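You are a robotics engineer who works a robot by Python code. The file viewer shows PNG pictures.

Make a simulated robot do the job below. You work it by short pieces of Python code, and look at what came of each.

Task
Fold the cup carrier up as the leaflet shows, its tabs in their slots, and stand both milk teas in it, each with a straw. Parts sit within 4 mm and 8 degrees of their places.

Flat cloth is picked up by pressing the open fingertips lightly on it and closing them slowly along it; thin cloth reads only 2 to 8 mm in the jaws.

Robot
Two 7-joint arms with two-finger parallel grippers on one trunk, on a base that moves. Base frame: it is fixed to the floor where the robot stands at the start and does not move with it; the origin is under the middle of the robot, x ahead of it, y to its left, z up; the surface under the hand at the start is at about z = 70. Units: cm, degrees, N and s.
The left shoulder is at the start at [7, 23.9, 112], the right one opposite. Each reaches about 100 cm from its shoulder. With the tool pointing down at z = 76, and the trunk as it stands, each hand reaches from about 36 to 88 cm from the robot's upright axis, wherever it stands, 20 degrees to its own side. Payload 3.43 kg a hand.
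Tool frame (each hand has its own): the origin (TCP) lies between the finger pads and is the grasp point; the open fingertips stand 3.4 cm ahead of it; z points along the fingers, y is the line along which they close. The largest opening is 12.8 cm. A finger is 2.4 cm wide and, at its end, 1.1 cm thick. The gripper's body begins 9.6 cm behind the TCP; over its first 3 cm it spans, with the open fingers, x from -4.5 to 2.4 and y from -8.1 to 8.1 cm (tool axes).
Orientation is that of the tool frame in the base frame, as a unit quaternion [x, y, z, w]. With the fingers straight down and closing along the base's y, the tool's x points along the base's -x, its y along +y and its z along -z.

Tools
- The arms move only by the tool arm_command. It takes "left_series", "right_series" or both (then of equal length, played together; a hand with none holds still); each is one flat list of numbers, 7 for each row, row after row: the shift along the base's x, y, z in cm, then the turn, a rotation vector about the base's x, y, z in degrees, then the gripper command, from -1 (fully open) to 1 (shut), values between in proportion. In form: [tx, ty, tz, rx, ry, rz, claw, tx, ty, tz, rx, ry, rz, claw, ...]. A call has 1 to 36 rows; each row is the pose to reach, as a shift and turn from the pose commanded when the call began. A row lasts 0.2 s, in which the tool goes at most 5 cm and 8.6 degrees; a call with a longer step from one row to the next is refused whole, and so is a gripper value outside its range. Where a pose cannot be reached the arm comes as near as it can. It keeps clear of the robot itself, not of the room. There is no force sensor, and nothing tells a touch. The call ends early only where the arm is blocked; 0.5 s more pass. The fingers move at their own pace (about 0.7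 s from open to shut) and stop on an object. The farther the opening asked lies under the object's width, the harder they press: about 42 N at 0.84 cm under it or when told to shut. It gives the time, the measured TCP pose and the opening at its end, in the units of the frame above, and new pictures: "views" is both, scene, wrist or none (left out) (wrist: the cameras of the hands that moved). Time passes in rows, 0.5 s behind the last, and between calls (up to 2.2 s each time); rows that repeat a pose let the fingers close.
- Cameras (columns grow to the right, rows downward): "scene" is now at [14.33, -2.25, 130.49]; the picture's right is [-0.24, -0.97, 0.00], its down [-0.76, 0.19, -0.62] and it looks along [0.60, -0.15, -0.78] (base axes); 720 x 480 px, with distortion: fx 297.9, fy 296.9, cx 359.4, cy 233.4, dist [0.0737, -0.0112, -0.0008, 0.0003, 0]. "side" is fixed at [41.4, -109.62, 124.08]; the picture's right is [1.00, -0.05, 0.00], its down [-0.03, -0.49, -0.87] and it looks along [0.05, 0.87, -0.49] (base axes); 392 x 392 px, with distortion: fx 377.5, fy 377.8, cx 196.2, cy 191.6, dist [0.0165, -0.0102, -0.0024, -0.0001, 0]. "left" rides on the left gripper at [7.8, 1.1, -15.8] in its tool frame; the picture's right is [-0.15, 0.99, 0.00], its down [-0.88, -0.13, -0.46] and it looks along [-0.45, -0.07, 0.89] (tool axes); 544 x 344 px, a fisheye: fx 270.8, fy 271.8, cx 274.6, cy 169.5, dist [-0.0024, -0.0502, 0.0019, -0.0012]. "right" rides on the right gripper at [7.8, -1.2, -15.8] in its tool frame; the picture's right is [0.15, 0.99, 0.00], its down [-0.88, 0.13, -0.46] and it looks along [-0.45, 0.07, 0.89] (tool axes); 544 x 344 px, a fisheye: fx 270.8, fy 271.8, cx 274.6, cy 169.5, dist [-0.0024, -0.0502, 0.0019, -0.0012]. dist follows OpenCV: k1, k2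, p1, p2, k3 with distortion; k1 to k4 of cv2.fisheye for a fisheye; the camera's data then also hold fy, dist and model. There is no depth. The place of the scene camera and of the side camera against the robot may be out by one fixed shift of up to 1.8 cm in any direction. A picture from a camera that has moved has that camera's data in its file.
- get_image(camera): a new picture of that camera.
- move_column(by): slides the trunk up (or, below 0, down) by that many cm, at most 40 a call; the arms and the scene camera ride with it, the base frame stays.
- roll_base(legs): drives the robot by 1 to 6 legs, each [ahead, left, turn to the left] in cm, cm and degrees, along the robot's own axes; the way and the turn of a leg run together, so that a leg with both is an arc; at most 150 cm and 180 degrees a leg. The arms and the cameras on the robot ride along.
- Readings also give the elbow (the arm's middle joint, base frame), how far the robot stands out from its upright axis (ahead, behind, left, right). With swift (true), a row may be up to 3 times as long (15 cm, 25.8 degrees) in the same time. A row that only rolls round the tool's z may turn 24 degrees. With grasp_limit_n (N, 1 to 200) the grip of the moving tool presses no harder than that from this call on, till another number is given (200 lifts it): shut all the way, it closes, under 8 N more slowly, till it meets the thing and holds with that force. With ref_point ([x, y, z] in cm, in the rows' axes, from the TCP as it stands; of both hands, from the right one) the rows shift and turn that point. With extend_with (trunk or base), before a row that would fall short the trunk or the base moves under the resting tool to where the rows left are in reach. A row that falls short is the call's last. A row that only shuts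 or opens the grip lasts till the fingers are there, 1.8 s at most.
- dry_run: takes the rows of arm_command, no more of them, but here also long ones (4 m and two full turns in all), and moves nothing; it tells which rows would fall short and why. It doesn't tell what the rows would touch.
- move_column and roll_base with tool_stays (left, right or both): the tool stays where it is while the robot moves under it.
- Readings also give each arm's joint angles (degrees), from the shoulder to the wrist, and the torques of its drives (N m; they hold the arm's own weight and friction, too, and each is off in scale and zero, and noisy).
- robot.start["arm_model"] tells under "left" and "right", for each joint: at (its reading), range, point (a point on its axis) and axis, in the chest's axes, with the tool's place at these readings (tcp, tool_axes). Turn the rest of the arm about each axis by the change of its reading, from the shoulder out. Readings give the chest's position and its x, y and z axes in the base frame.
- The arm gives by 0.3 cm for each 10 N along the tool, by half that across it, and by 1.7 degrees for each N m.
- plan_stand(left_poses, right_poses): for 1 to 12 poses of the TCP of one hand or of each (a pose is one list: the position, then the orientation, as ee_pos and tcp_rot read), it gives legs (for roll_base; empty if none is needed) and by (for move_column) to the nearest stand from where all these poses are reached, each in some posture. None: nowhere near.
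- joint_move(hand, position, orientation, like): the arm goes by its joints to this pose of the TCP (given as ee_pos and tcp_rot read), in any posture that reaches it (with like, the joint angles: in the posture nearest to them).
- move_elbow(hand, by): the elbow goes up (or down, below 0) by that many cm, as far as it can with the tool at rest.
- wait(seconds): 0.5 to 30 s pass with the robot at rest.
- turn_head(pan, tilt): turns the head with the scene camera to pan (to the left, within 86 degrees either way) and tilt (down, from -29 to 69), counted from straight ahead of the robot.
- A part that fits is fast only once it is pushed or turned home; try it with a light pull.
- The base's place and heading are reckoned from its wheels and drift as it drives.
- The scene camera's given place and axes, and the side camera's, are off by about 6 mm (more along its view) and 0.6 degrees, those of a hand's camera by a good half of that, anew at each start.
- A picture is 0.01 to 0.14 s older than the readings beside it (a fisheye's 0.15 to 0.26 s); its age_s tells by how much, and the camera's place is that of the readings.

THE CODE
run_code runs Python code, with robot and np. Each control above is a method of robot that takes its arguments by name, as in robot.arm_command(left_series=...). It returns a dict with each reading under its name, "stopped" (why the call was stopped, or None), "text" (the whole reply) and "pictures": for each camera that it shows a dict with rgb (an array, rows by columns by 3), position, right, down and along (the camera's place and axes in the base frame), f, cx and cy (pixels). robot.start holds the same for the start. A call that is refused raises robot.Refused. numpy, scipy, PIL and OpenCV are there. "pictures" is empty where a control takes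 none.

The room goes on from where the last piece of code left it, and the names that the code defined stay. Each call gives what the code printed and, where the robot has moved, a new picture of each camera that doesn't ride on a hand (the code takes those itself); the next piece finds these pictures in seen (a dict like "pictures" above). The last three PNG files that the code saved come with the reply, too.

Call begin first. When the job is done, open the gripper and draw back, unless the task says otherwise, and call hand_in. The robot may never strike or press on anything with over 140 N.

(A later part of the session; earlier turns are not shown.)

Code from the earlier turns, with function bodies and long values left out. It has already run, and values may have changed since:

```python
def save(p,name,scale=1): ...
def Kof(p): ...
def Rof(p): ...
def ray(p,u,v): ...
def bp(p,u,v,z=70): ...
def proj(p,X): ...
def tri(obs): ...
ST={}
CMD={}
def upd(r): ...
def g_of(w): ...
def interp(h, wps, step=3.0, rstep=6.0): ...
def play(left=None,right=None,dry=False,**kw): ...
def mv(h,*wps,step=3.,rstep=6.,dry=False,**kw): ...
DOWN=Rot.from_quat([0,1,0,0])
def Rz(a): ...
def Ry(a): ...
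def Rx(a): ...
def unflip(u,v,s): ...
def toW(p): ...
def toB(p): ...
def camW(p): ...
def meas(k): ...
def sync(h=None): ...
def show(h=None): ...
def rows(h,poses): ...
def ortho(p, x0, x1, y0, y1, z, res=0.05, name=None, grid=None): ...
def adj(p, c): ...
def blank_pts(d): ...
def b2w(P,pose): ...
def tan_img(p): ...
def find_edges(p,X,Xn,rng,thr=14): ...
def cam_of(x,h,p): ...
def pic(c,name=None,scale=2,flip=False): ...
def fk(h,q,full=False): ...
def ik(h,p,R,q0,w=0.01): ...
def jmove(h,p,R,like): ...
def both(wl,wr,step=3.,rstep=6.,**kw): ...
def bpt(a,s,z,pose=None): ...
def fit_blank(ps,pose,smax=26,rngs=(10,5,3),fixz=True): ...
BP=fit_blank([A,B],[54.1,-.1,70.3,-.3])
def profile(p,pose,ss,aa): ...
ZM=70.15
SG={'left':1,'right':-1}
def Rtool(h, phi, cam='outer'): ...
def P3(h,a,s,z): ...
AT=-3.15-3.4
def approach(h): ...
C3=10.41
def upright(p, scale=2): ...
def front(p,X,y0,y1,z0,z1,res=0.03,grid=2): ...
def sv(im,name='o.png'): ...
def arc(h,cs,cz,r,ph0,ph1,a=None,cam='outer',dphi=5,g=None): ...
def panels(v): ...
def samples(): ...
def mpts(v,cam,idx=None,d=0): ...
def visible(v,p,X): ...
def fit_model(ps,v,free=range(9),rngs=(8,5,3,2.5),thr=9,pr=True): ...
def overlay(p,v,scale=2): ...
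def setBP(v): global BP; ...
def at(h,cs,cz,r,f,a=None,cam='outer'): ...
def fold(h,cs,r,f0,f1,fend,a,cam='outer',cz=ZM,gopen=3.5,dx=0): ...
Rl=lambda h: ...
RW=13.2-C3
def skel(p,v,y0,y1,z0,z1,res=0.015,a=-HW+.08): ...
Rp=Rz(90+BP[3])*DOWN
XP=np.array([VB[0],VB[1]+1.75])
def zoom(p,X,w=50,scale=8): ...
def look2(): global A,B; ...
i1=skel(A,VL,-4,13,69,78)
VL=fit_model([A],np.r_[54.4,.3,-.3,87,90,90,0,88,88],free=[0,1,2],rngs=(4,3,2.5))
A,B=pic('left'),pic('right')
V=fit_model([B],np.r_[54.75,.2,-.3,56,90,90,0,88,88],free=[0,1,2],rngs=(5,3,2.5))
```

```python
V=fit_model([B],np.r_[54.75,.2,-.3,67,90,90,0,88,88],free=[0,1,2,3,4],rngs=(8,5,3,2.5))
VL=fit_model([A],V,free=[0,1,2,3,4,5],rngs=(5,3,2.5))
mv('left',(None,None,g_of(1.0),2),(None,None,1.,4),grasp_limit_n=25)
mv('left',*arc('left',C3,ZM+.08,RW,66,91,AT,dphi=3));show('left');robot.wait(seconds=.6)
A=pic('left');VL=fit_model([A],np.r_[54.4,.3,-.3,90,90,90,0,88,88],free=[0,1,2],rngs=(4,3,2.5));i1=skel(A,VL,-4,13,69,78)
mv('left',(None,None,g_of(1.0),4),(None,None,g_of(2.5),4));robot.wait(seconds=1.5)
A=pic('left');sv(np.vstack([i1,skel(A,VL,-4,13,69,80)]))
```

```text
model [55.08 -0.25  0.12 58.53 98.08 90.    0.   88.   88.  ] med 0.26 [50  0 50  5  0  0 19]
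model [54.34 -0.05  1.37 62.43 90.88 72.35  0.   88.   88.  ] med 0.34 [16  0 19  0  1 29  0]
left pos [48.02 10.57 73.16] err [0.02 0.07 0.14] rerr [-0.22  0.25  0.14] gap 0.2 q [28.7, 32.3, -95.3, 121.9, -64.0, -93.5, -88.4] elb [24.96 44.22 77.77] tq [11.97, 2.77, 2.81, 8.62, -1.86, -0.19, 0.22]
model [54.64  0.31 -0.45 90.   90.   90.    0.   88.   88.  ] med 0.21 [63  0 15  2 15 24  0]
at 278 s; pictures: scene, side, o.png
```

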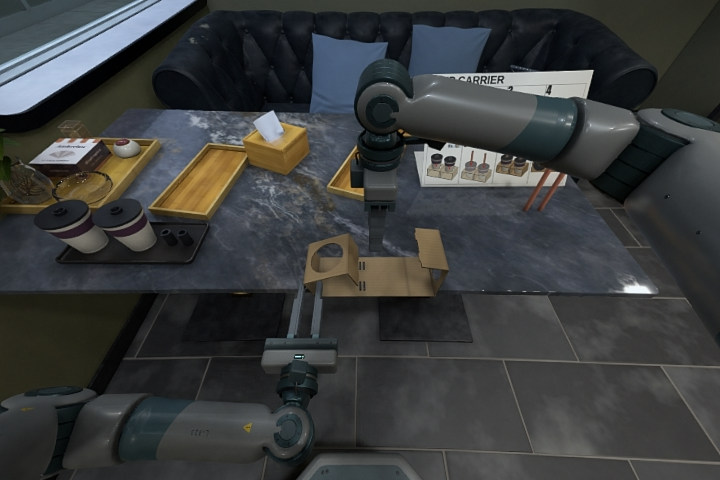

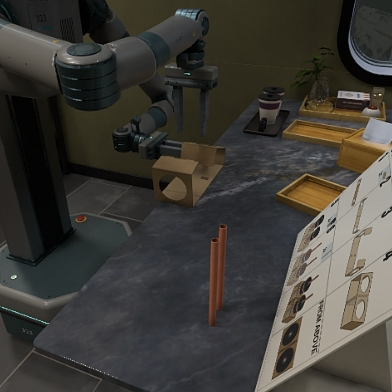

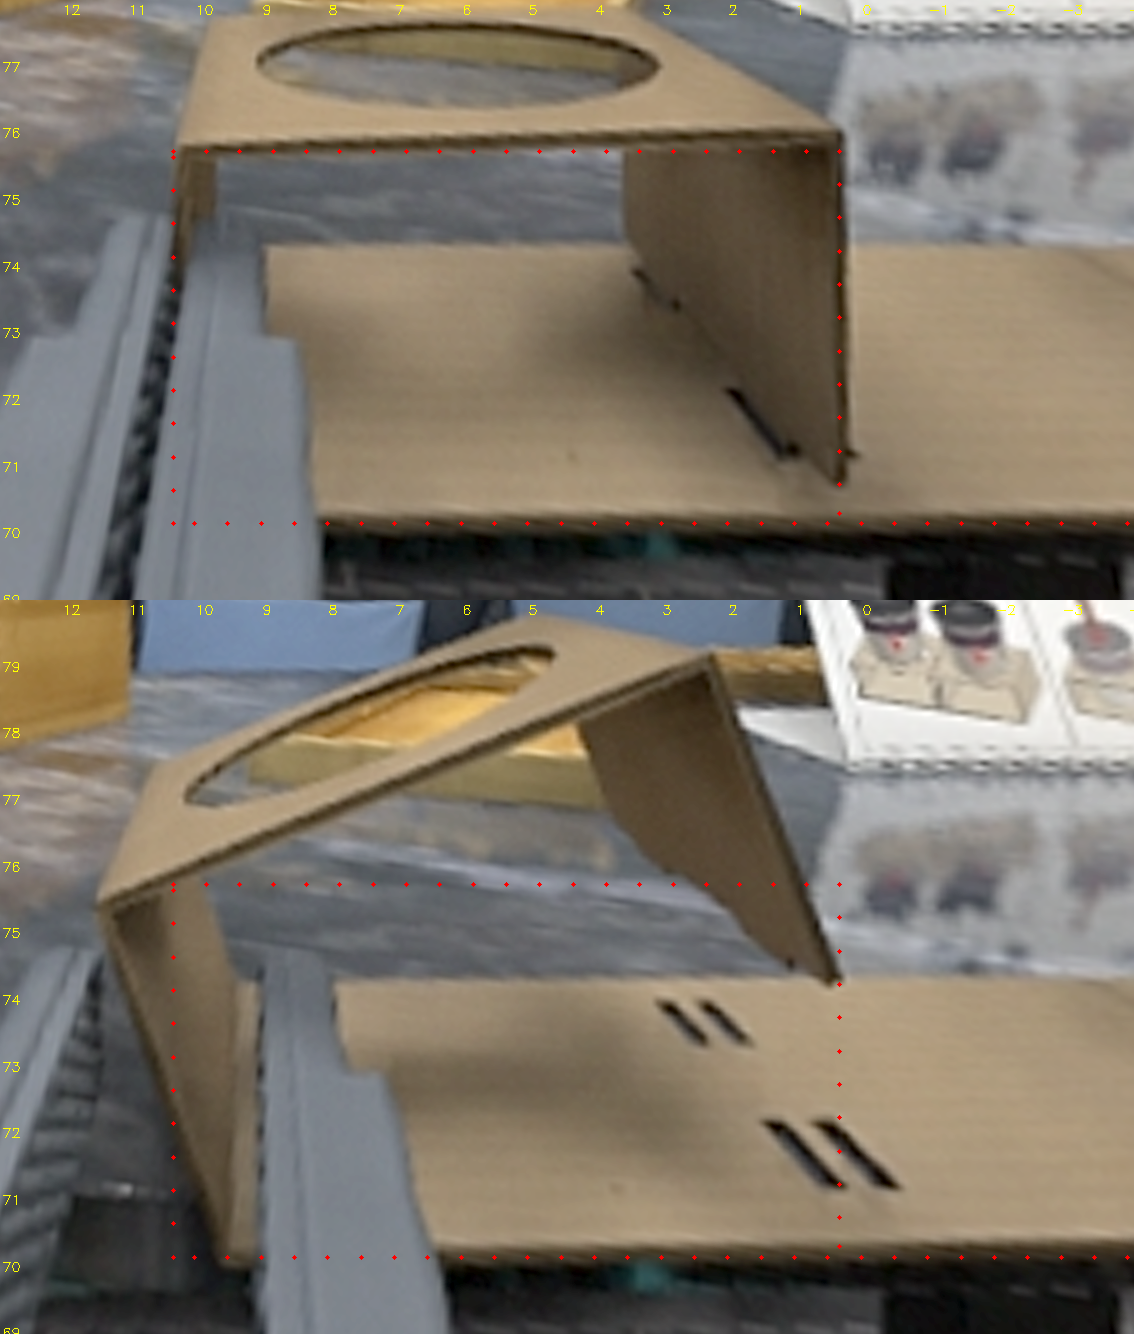

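```python
setBP([54.55,-0.7,-0.3])
mv('left',at('left',C3,ZM+.08,RW,71)+(g_of(2.8),5),(None,None,g_of(1.0),2),(None,None,1.,4),grasp_limit_n=25)
setBP([54.5,0.1,-0.3])
mv('left',at('left',C3,ZM+.1,RW,71)+(None,4))
mv('left',*arc('left',C3,ZM+.1,RW,71,95,AT,dphi=3));robot.wait(seconds=.5)
A=pic('left');i1=skel(A,VL,-6,13,69,78,.018)
mv('left',*arc('left',C3,ZM+.1,RW,95,108,AT,dphi=2));show('left');robot.wait(seconds=.5)
A=pic('left');sv(np.vstack([i1,skel(A,VL,-6,13,69,78,.018)]))
```

```text
left pos [47.98  9.87 73.03] err [-0.02  0.19  0.13] rerr [-1.76 -0.2   0.28] gap 0.42 q [30.3, 31.0, -97.6, 121.0, -63.8, -95.6, -103.3] elb [26.09 43.19 77.74] tq [11.31, 2.03, 1.28, 6.91, -0.71, 0.48, -0.43]
at 287 s; pictures: scene, side, o.png
```

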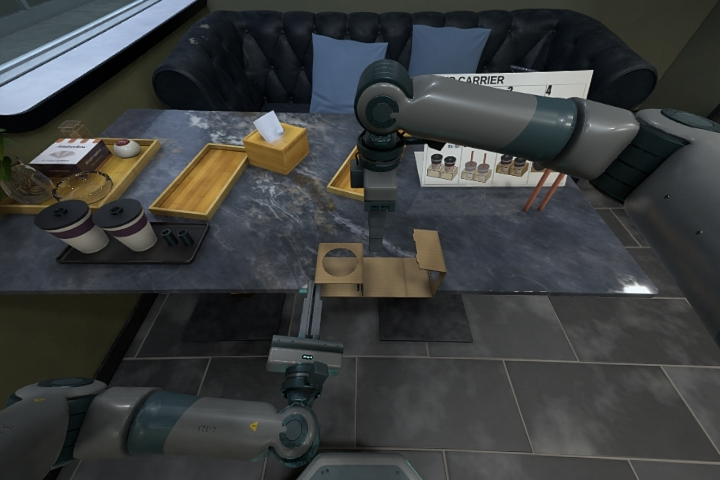

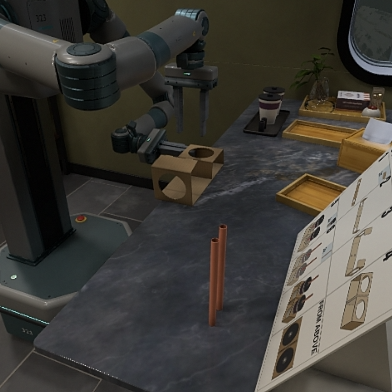

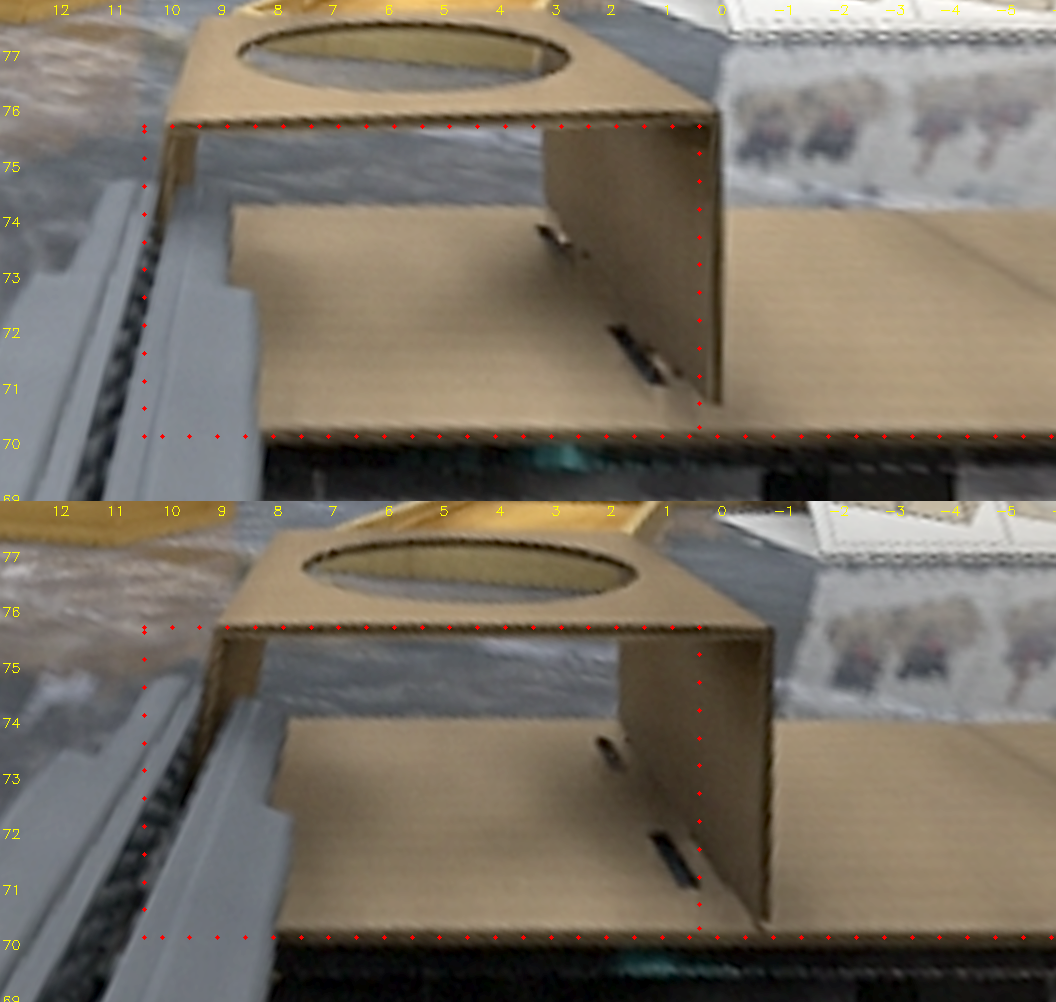

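```python
ims=[]
f0=108
for f in(100,96,88):
    mv('left',*arc('left',C3,ZM+.1,RW,f0,f,AT,dphi=2));f0=f;show('left');robot.wait(seconds=.5)
    A=pic('left');ims.append(skel(A,VL,-6,13,69,78,.018))
sv(np.vstack(ims))
```

```text
left pos [47.95 10.14 72.97] err [-0.05  0.08 -0.03] rerr [ 0.06 -0.09  0.11] gap 0.21 q [29.4, 31.8, -96.5, 121.2, -64.1, -94.0, -96.9] elb [25.17 43.83 77.66] tq [11.75, 2.96, 2.81, 8.42, -1.72, -0.18, 0.23]
left pos [47.89 10.31 73.06] err [-0.12  0.06  0.04] rerr [ 0.2   0.1  -0.13] gap 0.21 q [28.8, 32.1, -95.7, 121.6, -64.2, -93.5, -93.6] elb [24.72 43.98 77.39] tq [11.74, 3.04, 3.23, 8.72, -1.85, 0.12, 0.29]
left pos [47.85 10.77 73.15] err [-0.16  0.13  0.11] rerr [ 0.09  0.42 -0.04] gap 0.21 q [28.3, 32.7, -94.9, 122.2, -64.1, -92.8, -85.8] elb [24.52 44.36 77.86] tq [11.76, 2.78, 3.34, 8.56, -1.98, 0.03, 0.29]
at 292 s; pictures: scene, side, o.png
```

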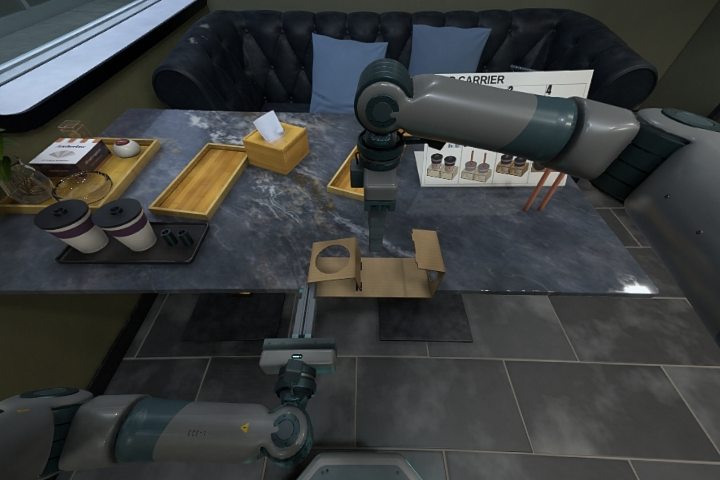

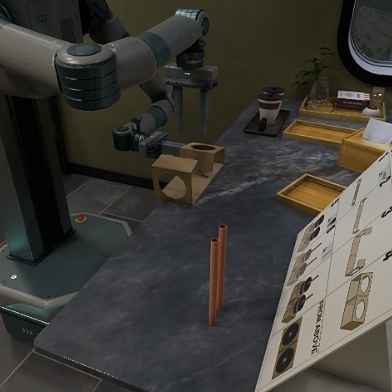

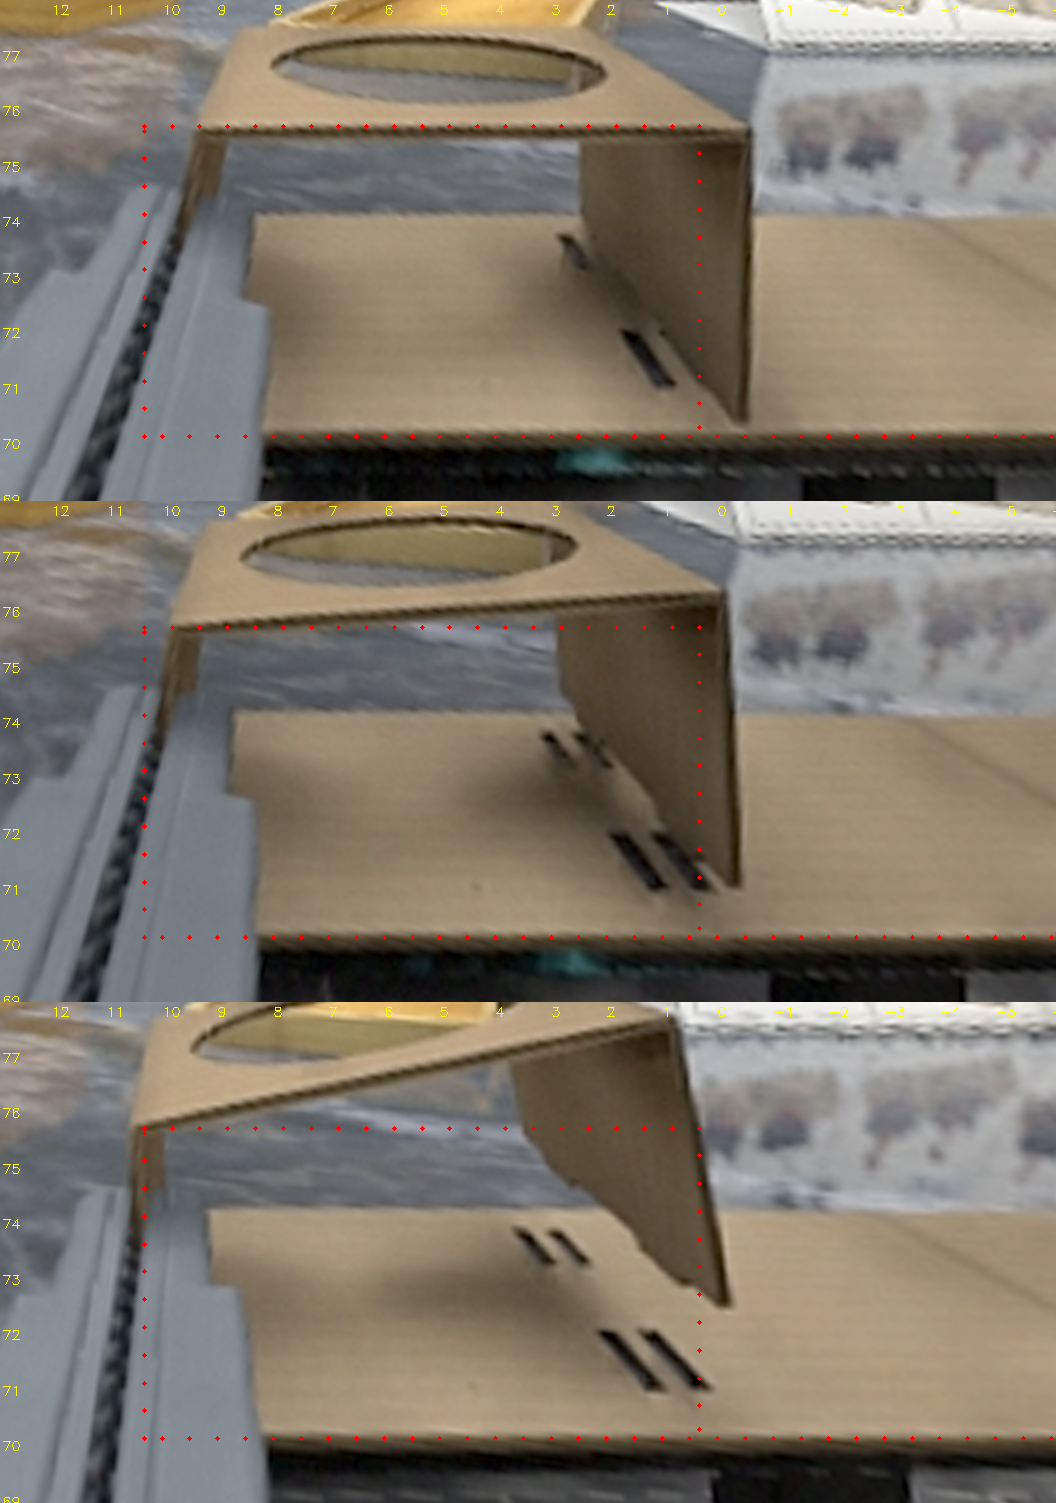

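```python
mv('right',([54.8,2.5,86],Rp,-1,3));robot.wait(seconds=.6)
B=pic('right');V=fit_model([B],np.r_[54.8,.15,-.4,88,79,89,0,88,88],free=[0,1,2,4],rngs=(5,3,2.5));sv(overlay(B,V,3))
```

```text
model [54.97  0.26 -0.27 88.   80.26 89.    0.   88.   88.  ] med 0.18 [50  0 58 26  1  0  0]
at 294 s; pictures: scene, side, o.png
```

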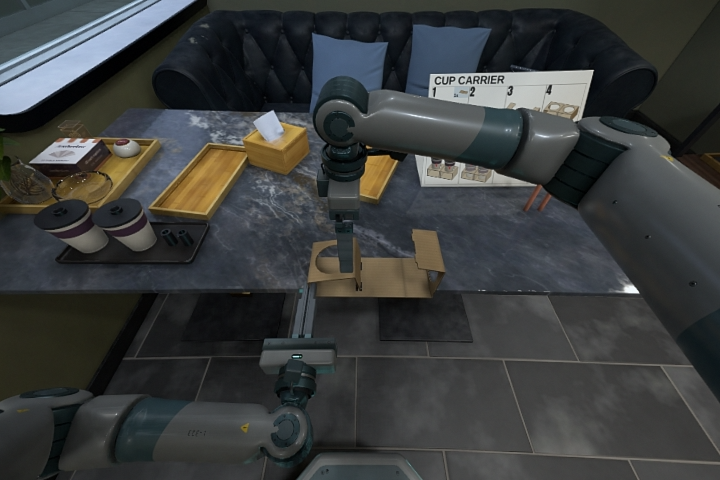

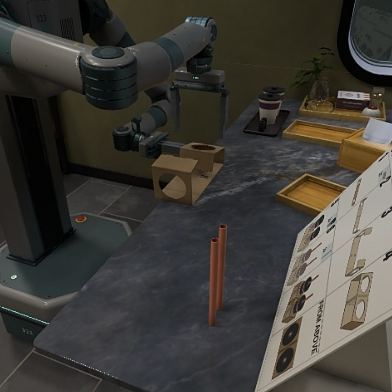

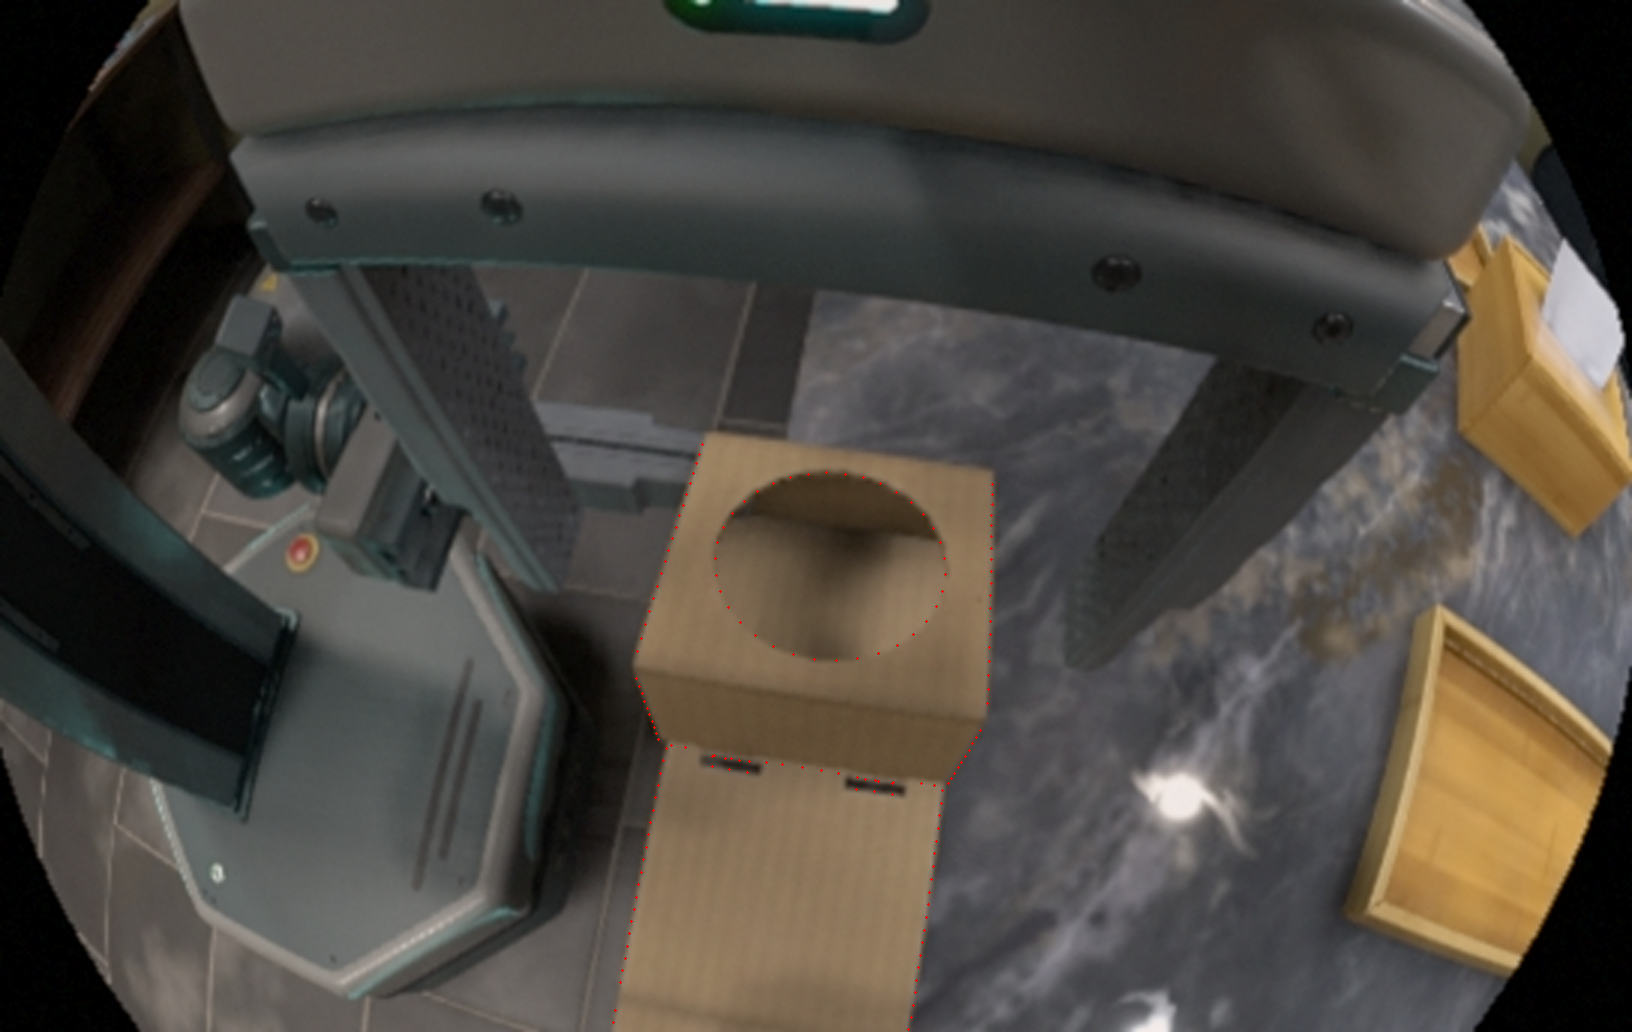

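```python
def top_pose(V,sg,l,dth=0,depth=1.0,Rbase=None):
    # hand square to the top panel, pads across its near and far edges
    w=np.array(V,float);w[4 if sg>0 else 7]+=dth;q=panels(w)[2 if sg>0 else 5]
    p=q['o']+q['u']*l-q['nn']*(3.4-depth)
    ab=(w[3]+w[4]) if sg>0 else (w[6]+w[7])
    R=Rz(w[2])*Rx(sg*(ab-180))*(Rz(90)*DOWN if Rbase is None else Rbase)
    return p,R
p,R=top_pose(V,1,7.5);print(p)
mv('right',top_pose(V,1,7.5,depth=-2)+(-1,3),(p,R,-1,4),(None,None,g_of(11.4),2))
mv('right',(None,None,g_of(10),6),grasp_limit_n=4);show('right')
mv('right',*[top_pose(V,1,7.5,-d)+(None,1) for d in np.arange(2,21,2)]);show('right');robot.wait(seconds=.5)
A=pic('left');i1=skel(A,VL,-6,13,69,82,.02)
mv('right',(None,None,-1,4),top_pose(V,1,7.5,-20,depth=-4)+(None,4));robot.wait(seconds=1)
A=pic('left');sv(np.vstack([i1,skel(A,VL,-6,13,69,82,.02)]))
```

```text
[54.98  4.01 79.61]
right pos [55.01  3.99 79.63] err [ 0.03 -0.02  0.02] rerr [-0.42 -0.21 -0.09] gap 10.75 q [84.8, 5.1, -95.9, 91.8, 83.7, -95.8, -2.2] elb [ 49.61 -24.73 106.56] tq [19.53, -1.22, 11.47, 1.79, 0.68, 0.04, -0.23]
right pos [54.99  5.67 81.89] err [-0.   -0.09  0.17] rerr [ 0.01  0.01 -0.17] gap 10.75 q [94.8, -10.0, -110.8, 77.2, 97.1, -101.7, -4.6] elb [ 48.41 -13.2  113.17] tq [19.39, 0.36, 10.2, -0.04, 0.54, -0.44, -0.21]
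at 306 s; pictures: scene, side, o.png
```

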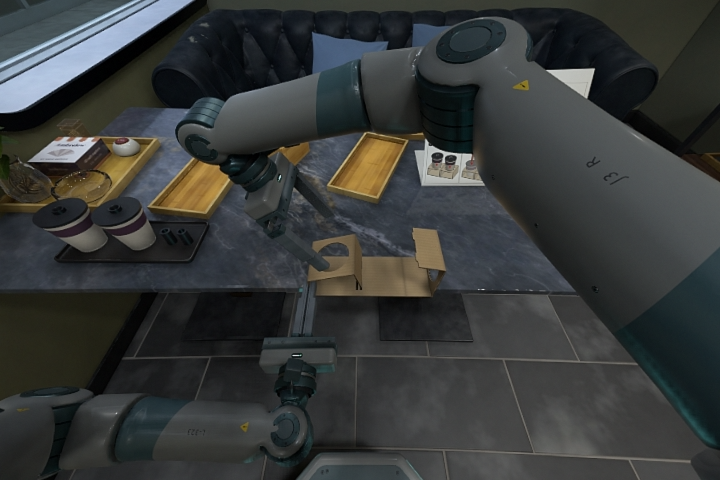

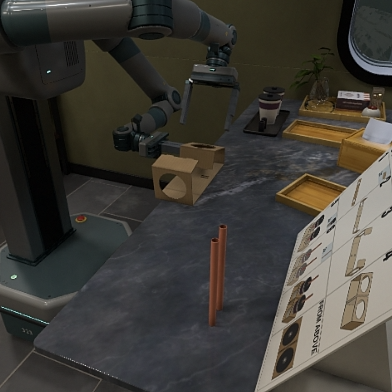

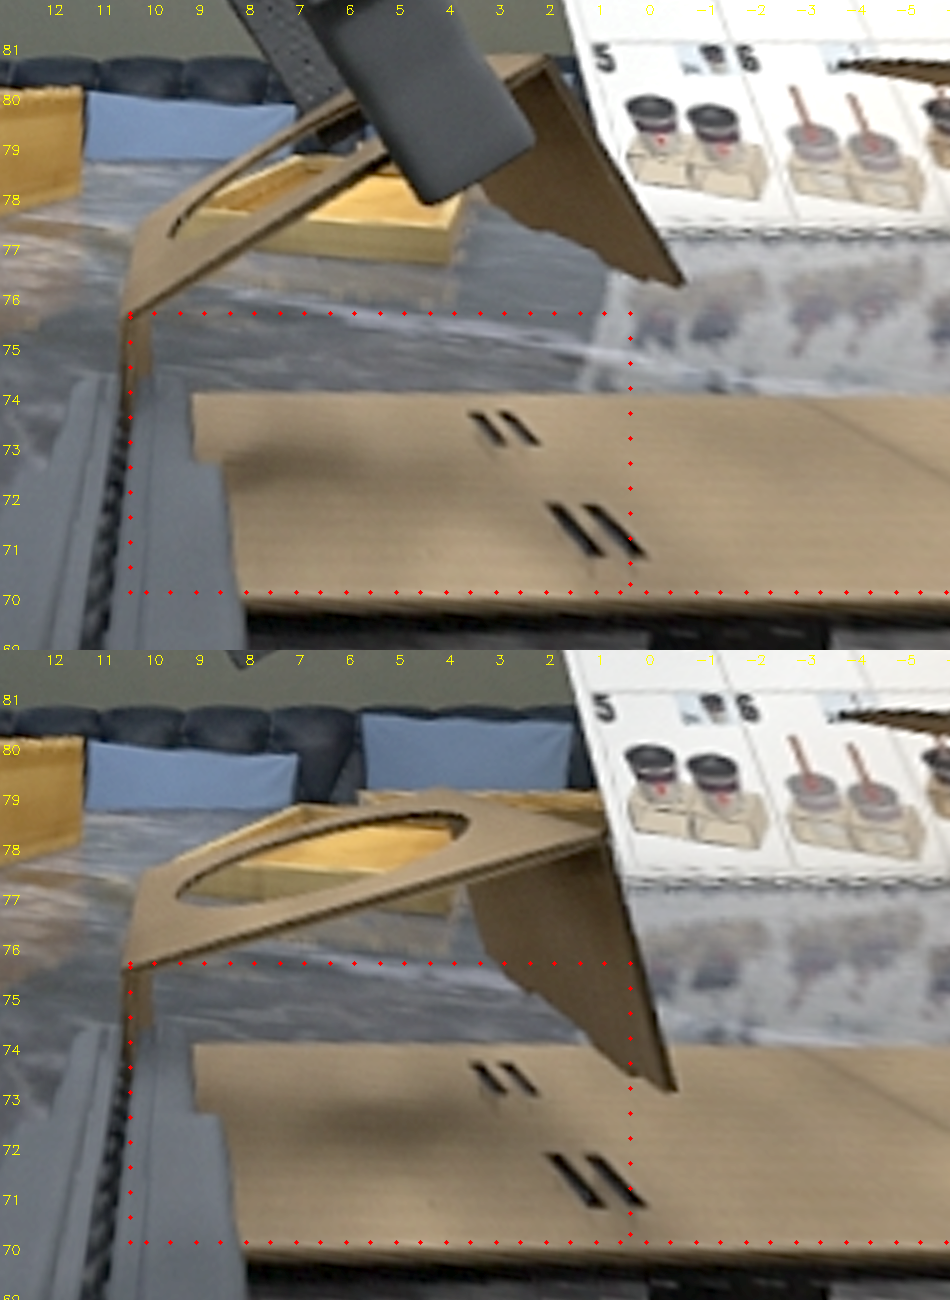

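```python
mv('right',([55,2,88],Rp,g_of(5.5)),([55,-3,88],Rp))
ims=[];f0=88
for f in(98,101,103,105,108):
    mv('left',*arc('left',C3,ZM+.1,RW,f0,f,AT,dphi=2));f0=f;show('left')
    e=np.degrees((meas('left')[1]*CMD['left'][1].inv()).as_rotvec())[0]
    if f>=101: robot.wait(seconds=.5);A=pic('left');ims.append(skel(A,VL,-6,13,69,78,.02))
    if ST['left_finger_gap']>.3 or e<-1: break
sv(np.vstack(ims[-3:]))
```

```text
left pos [47.93 10.32 73.01] err [-0.07  0.16 -0.  ] rerr [-0.18  0.27  0.01] gap 0.21 q [29.1, 31.9, -95.9, 121.7, -63.8, -94.0, -95.5] elb [24.97 43.81 77.71] tq [12.39, 2.24, 2.99, 8.08, -1.82, -0.06, 0.3]
left pos [47.82 10.   73.05] err [-0.19 -0.01  0.06] rerr [-0.27  0.33 -0.11] gap 0.21 q [29.3, 31.7, -96.2, 121.7, -63.7, -94.3, -98.2] elb [25.22 43.72 77.79] tq [12.6, 2.91, 2.83, 8.61, -1.82, 0.01, 0.26]
left pos [47.92 10.11 73.04] err [-0.08  0.2   0.07] rerr [-0.1   0.27  0.17] gap 0.21 q [29.5, 31.6, -96.4, 121.7, -63.7, -94.6, -100.3] elb [25.38 43.81 77.91] tq [12.77, 2.28, 3.19, 8.34, -1.71, -0.11, 0.17]
left pos [47.96  9.96 72.82] err [-0.04  0.13 -0.12] rerr [-0.44  0.27  0.31] gap 0.21 q [30.2, 31.3, -97.3, 121.5, -63.3, -95.3, -101.9] elb [25.53 43.58 77.82] tq [11.97, 2.0, 3.05, 8.38, -1.76, -0.07, 0.23]
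left pos [47.71  9.99 72.93] err [-0.29  0.31  0.03] rerr [-0.21  0.03  0.35] gap 0.21 q [30.4, 31.0, -97.7, 121.2, -63.6, -95.7, -104.9] elb [25.8  43.25 77.95] tq [12.88, 1.78, 2.52, 7.97, -1.83, 0.03, 0.19]
at 315 s; pictures: scene, side, o.png
```

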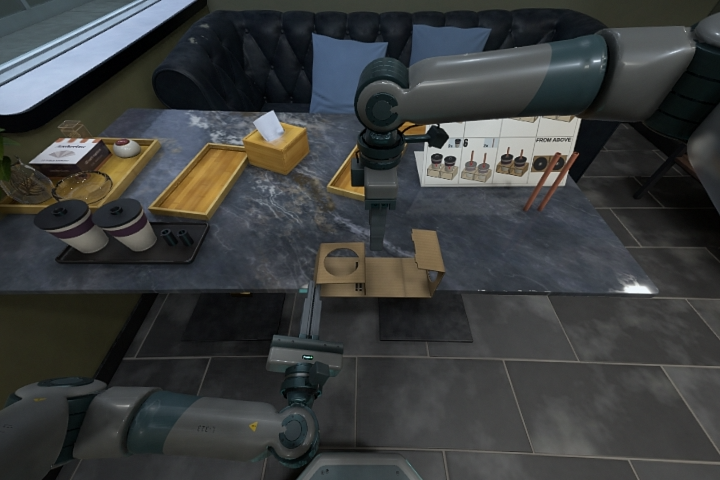

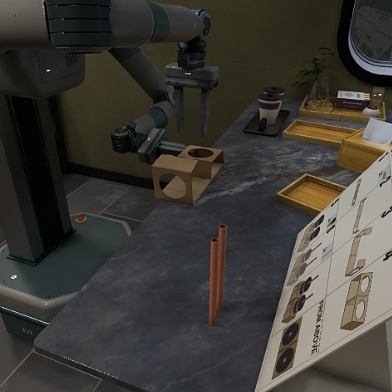

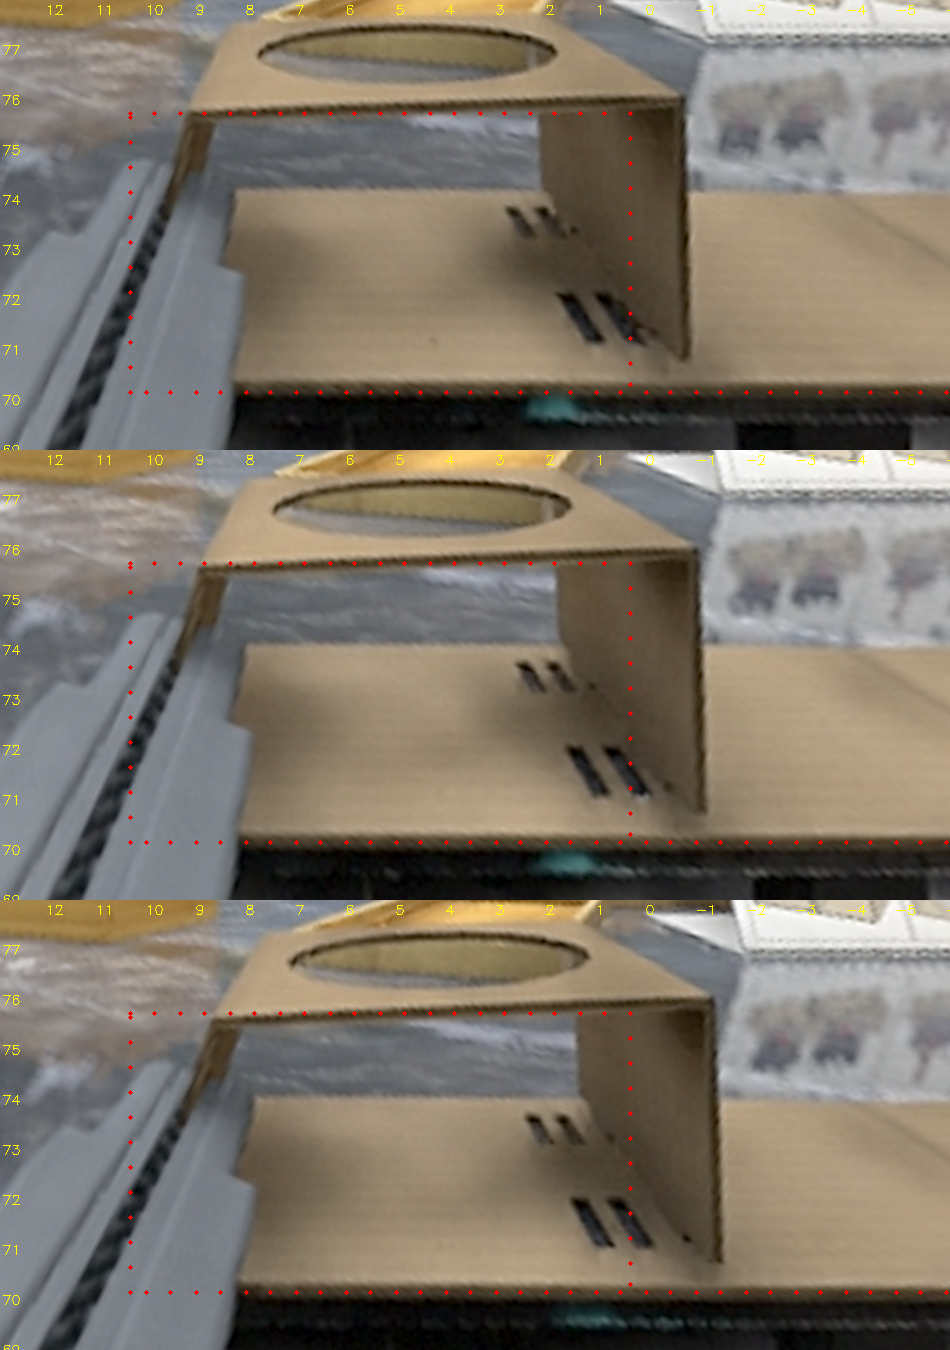

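```python
ims=[]
for f in(112,117,121):
    mv('left',*arc('left',C3,ZM+.1,RW,f0,f,AT,dphi=2));f0=f;show('left')
    e=np.degrees((meas('left')[1]*CMD['left'][1].inv()).as_rotvec())[0]
    if ST['left_finger_gap']>.3 or e<-1: break
robot.wait(seconds=1);A=pic('left');ims.append(skel(A,VL,-6,13,69,78,.02))
mv('left',*arc('left',C3,ZM+.1,RW,f0,97,AT,dphi=2));robot.wait(seconds=.5);A=pic('left');ims.append(skel(A,VL,-6,13,69,78,.02))
mv('left',(None,None,g_of(1.0),4),(None,None,g_of(2.5),4));robot.wait(seconds=1.5)
A=pic('left');ims.append(skel(A,VL,-6,13,69,80,.02));sv(np.vstack(ims))
```

```text
left pos [47.86  9.64 72.82] err [-0.14  0.14 -0.02] rerr [-0.35  0.12  0.21] gap 0.21 q [30.7, 30.7, -98.1, 120.9, -63.3, -96.0, -108.6] elb [26.28 43.   77.84] tq [12.77, 1.74, 2.83, 8.32, -1.6, 0.02, 0.18]
left pos [47.92  9.33 72.74] err [-0.08  0.05  0.  ] rerr [-0.21  0.19  0.27] gap 0.21 q [31.2, 30.2, -98.7, 120.7, -63.1, -96.6, -113.6] elb [26.24 42.86 77.81] tq [12.66, 2.65, 2.85, 7.67, -1.75, -0.02, 0.17]
left pos [47.93  9.11 72.78] err [-0.07  0.    0.14] rerr [-0.27  0.14  0.38] gap 0.21 q [31.5, 29.8, -99.1, 120.4, -62.9, -97.1, -117.5] elb [26.58 42.54 77.81] tq [12.66, 1.32, 2.5, 7.73, -1.57, 0.03, 0.18]
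at 325 s; pictures: scene, side, o.png
```

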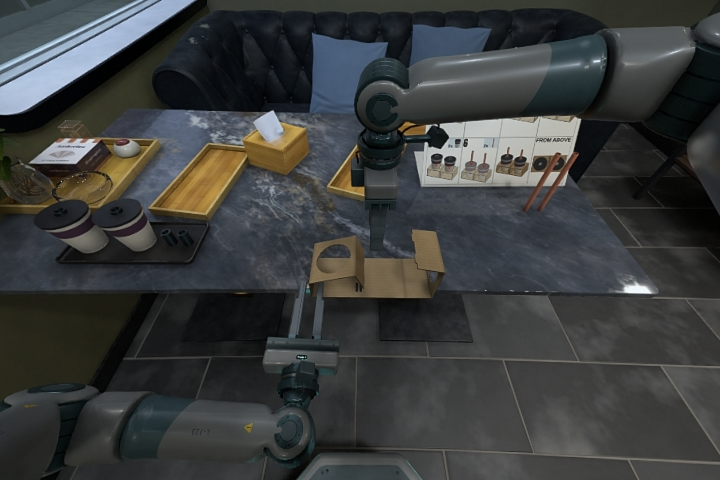

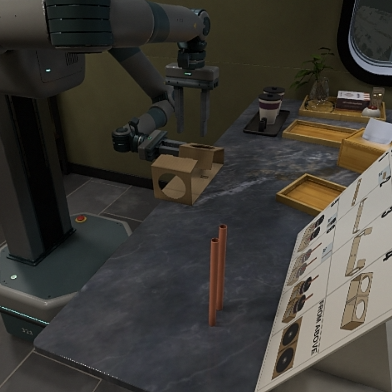

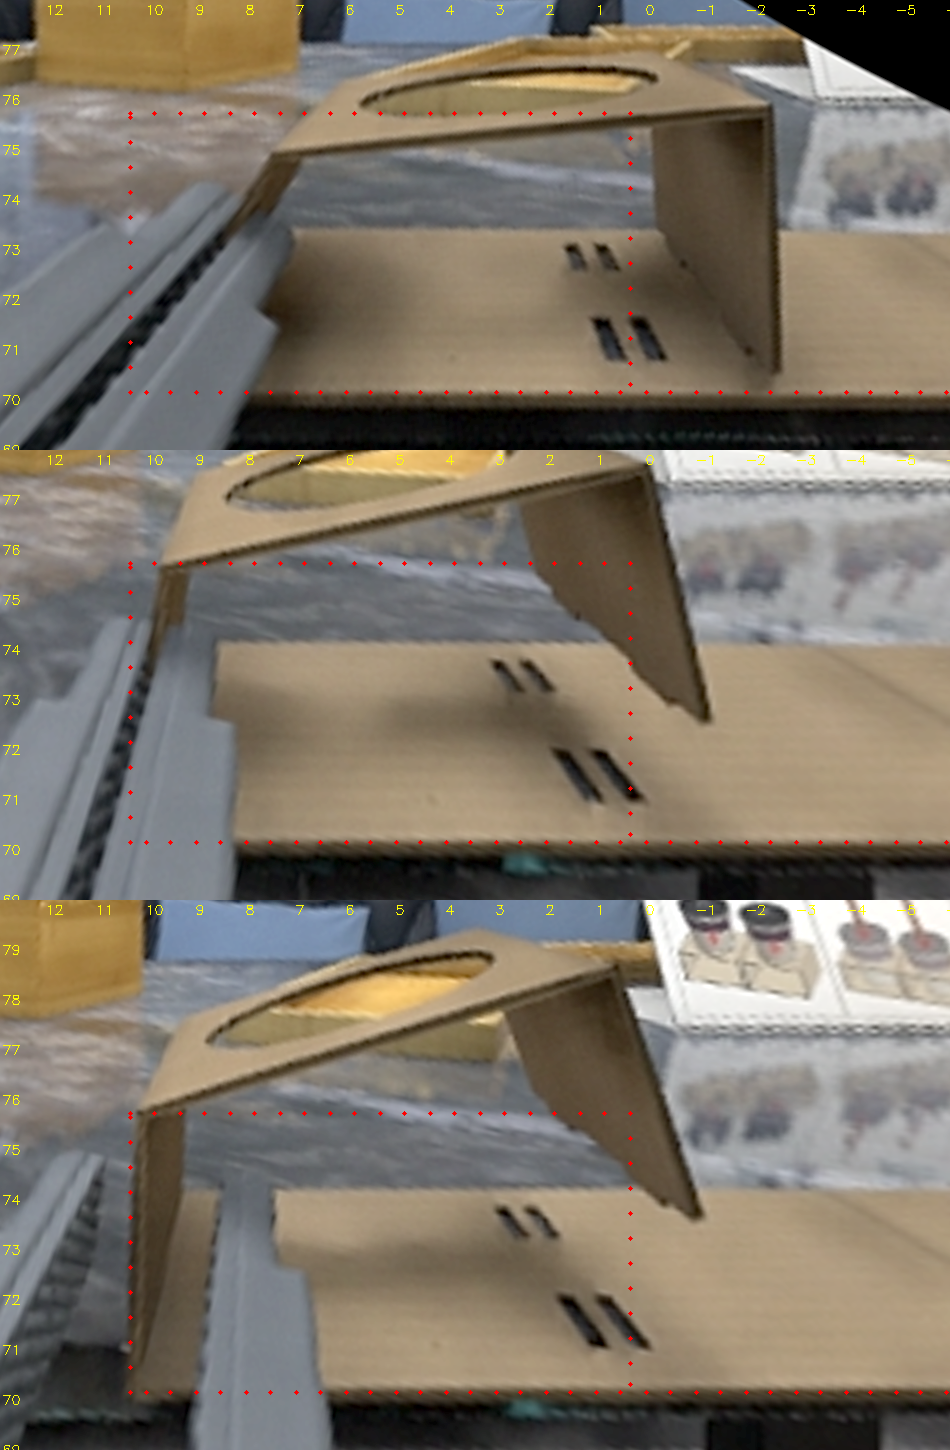

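```python
mv('left',at('left',C3,ZM+.1,RW,91.5)+(None,3),(None,None,g_of(1.0),2),(None,None,1.,4),grasp_limit_n=25)
mv('left',*arc('left',C3,ZM+.1,RW,91.5,66,AT,dphi=3),(None,None,g_of(1.2),3),(None,None,g_of(2.5),3))
mv('left',(CMD['left'][0]+[-4.5,0,0],None,None,3),(P3('left',AT-6,13,77),Rtool('left',90),g_of(1),3));show('left')
wps=[([55,-10,88],Rp),([56,-28,87],Rp,g_of(3)),([56,-30,80],Ry(45)*Rtool('right',0)),([46,-30,76],Rtool('right',0)),([42,-26,77],Rtool('right',45)),(P3('right',AT-5.5,13,78),Rtool('right',90),-1)]
r=mv('right',*wps,dry=True)
if 'every row' in r['text']:
    mv('right',*wps);show('right');robot.wait(seconds=.6)
    A,B=pic('left'),pic('right');V0=np.r_[54.7,.1,-.3,66,72,87.5,0,87,88]
    VL=fit_model([A],V0,free=[0,1,2,3,4,7],rngs=(5,3,2.5));VR=fit_model([B],V0,free=[0,1,2,4,7,8],rngs=(5,3,2.5));sv(np.vstack([overlay(A,VL,2),overlay(B,VR,2)]))
```

```text
left pos [41.92 13.18 77.15] err [-0.1   0.02  0.15] rerr [-0.18  0.46 -0.12] gap 1.01 q [24.4, 36.8, -97.2, 133.7, -70.3, -97.2, -94.2] elb [21.4  47.15 77.72] tq [10.08, 4.47, 1.78, 8.85, -1.99, 0.03, 0.26]
every row is in reach
right pos [ 42.55 -12.83  77.94] err [ 0.17  0.   -0.06] rerr [-0.07  0.32 -0.04] gap 12.79 q [23.9, 35.8, -95.1, 134.2, -69.7, -97.3, -96.4] elb [ 21.9  -46.47  77.72] tq [5.85, 4.43, 4.14, 6.56, -1.49, 0.38, -0.14]
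model [54.22  0.65 -0.21 72.54 64.37 87.5   0.   88.47 88.  ] med 0.14 [72  0 10  2 19 30  4]
model [54.66  0.01 -0.18 66.   72.07 87.5   0.   86.55 84.45] med 0.24 [53  7  3  3 20  7 17]
at 344 s; pictures: scene, side, o.png
```

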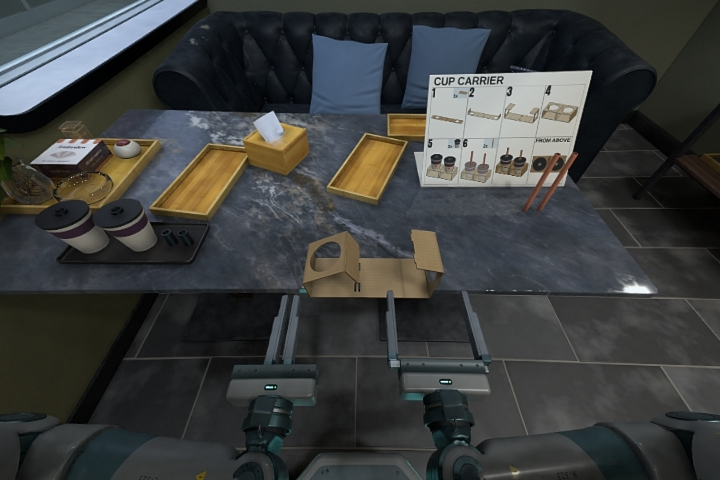

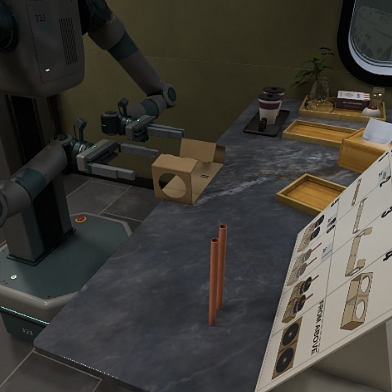

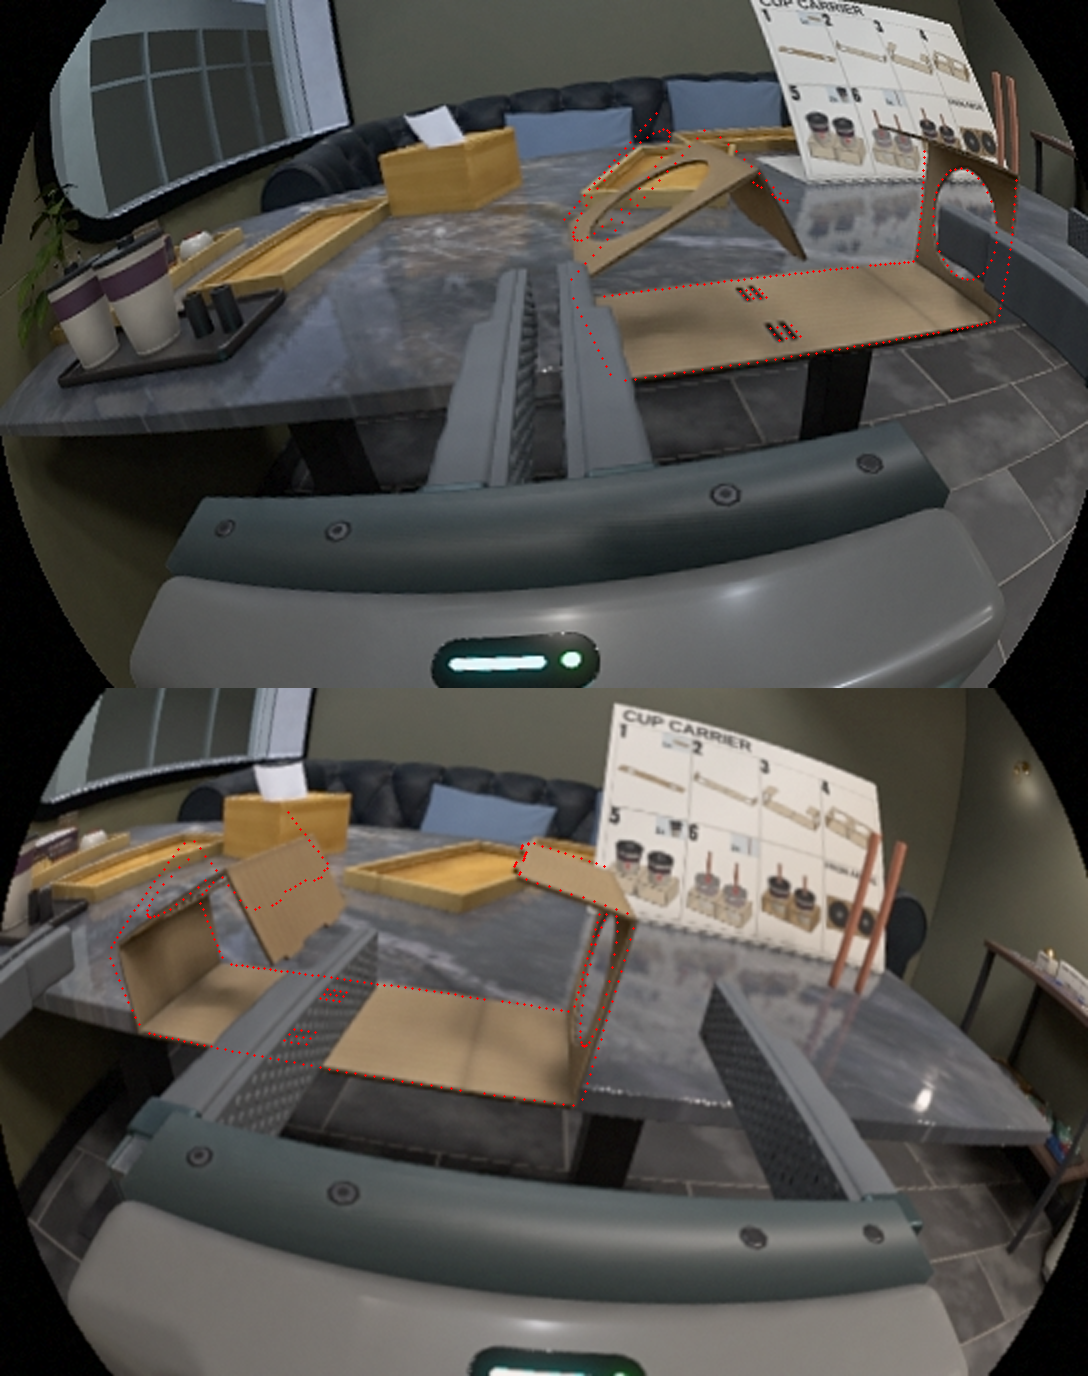

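```python
VL=fit_model([A],np.r_[54.3,.5,-.3,79,72,87.5,0,87,88],free=[0,1,2,3,4],rngs=(5,3,2.5));sv(skel(A,VL,-6,14,69,82,.02))
def to_vert(h):
    sg=SG[h];Rv_=Rz(-sg*90+BP[3])*DOWN
    return [([42,sg*26,77],Rtool(h,45),g_of(5.5)),([46,sg*30,76],Rtool(h,0)),([56,sg*30,80],Ry(45)*Rtool(h,0)),([56,sg*28,87],Rv_),([55,sg*10,89],Rv_),([55,sg*1,88],Rv_)]
def to_horiz(h):
    sg=SG[h];Rv_=Rz(-sg*90+BP[3])*DOWN
    return [([55,sg*10,89],Rv_),([56,sg*28,87],Rv_,g_of(3)),([56,sg*30,80],Ry(45)*Rtool(h,0)),([46,sg*30,76],Rtool(h,0)),([42,sg*26,77],Rtool(h,45))]
mv('right',*to_vert('right'));robot.wait(seconds=.6);B=pic('right')
V=fit_model([B],np.r_[54.8,.3,-.3,VL[3:]],free=[0,1,2,3,4],rngs=(5,3,2.5));sv(overlay(B,V,2),'o2.png')
```

```text
model [54.32  0.84 -0.22 81.08 72.3  87.5   0.   87.   88.  ] med 0.25 [102   0  36   1  20  34   0]
model [54.84  0.55 -0.42 80.33 72.85 87.5   0.   87.   88.  ] med 0.11 [68  0 49  6  2  0  5]
at 355 s; pictures: scene, side, o.png, o2.png
```

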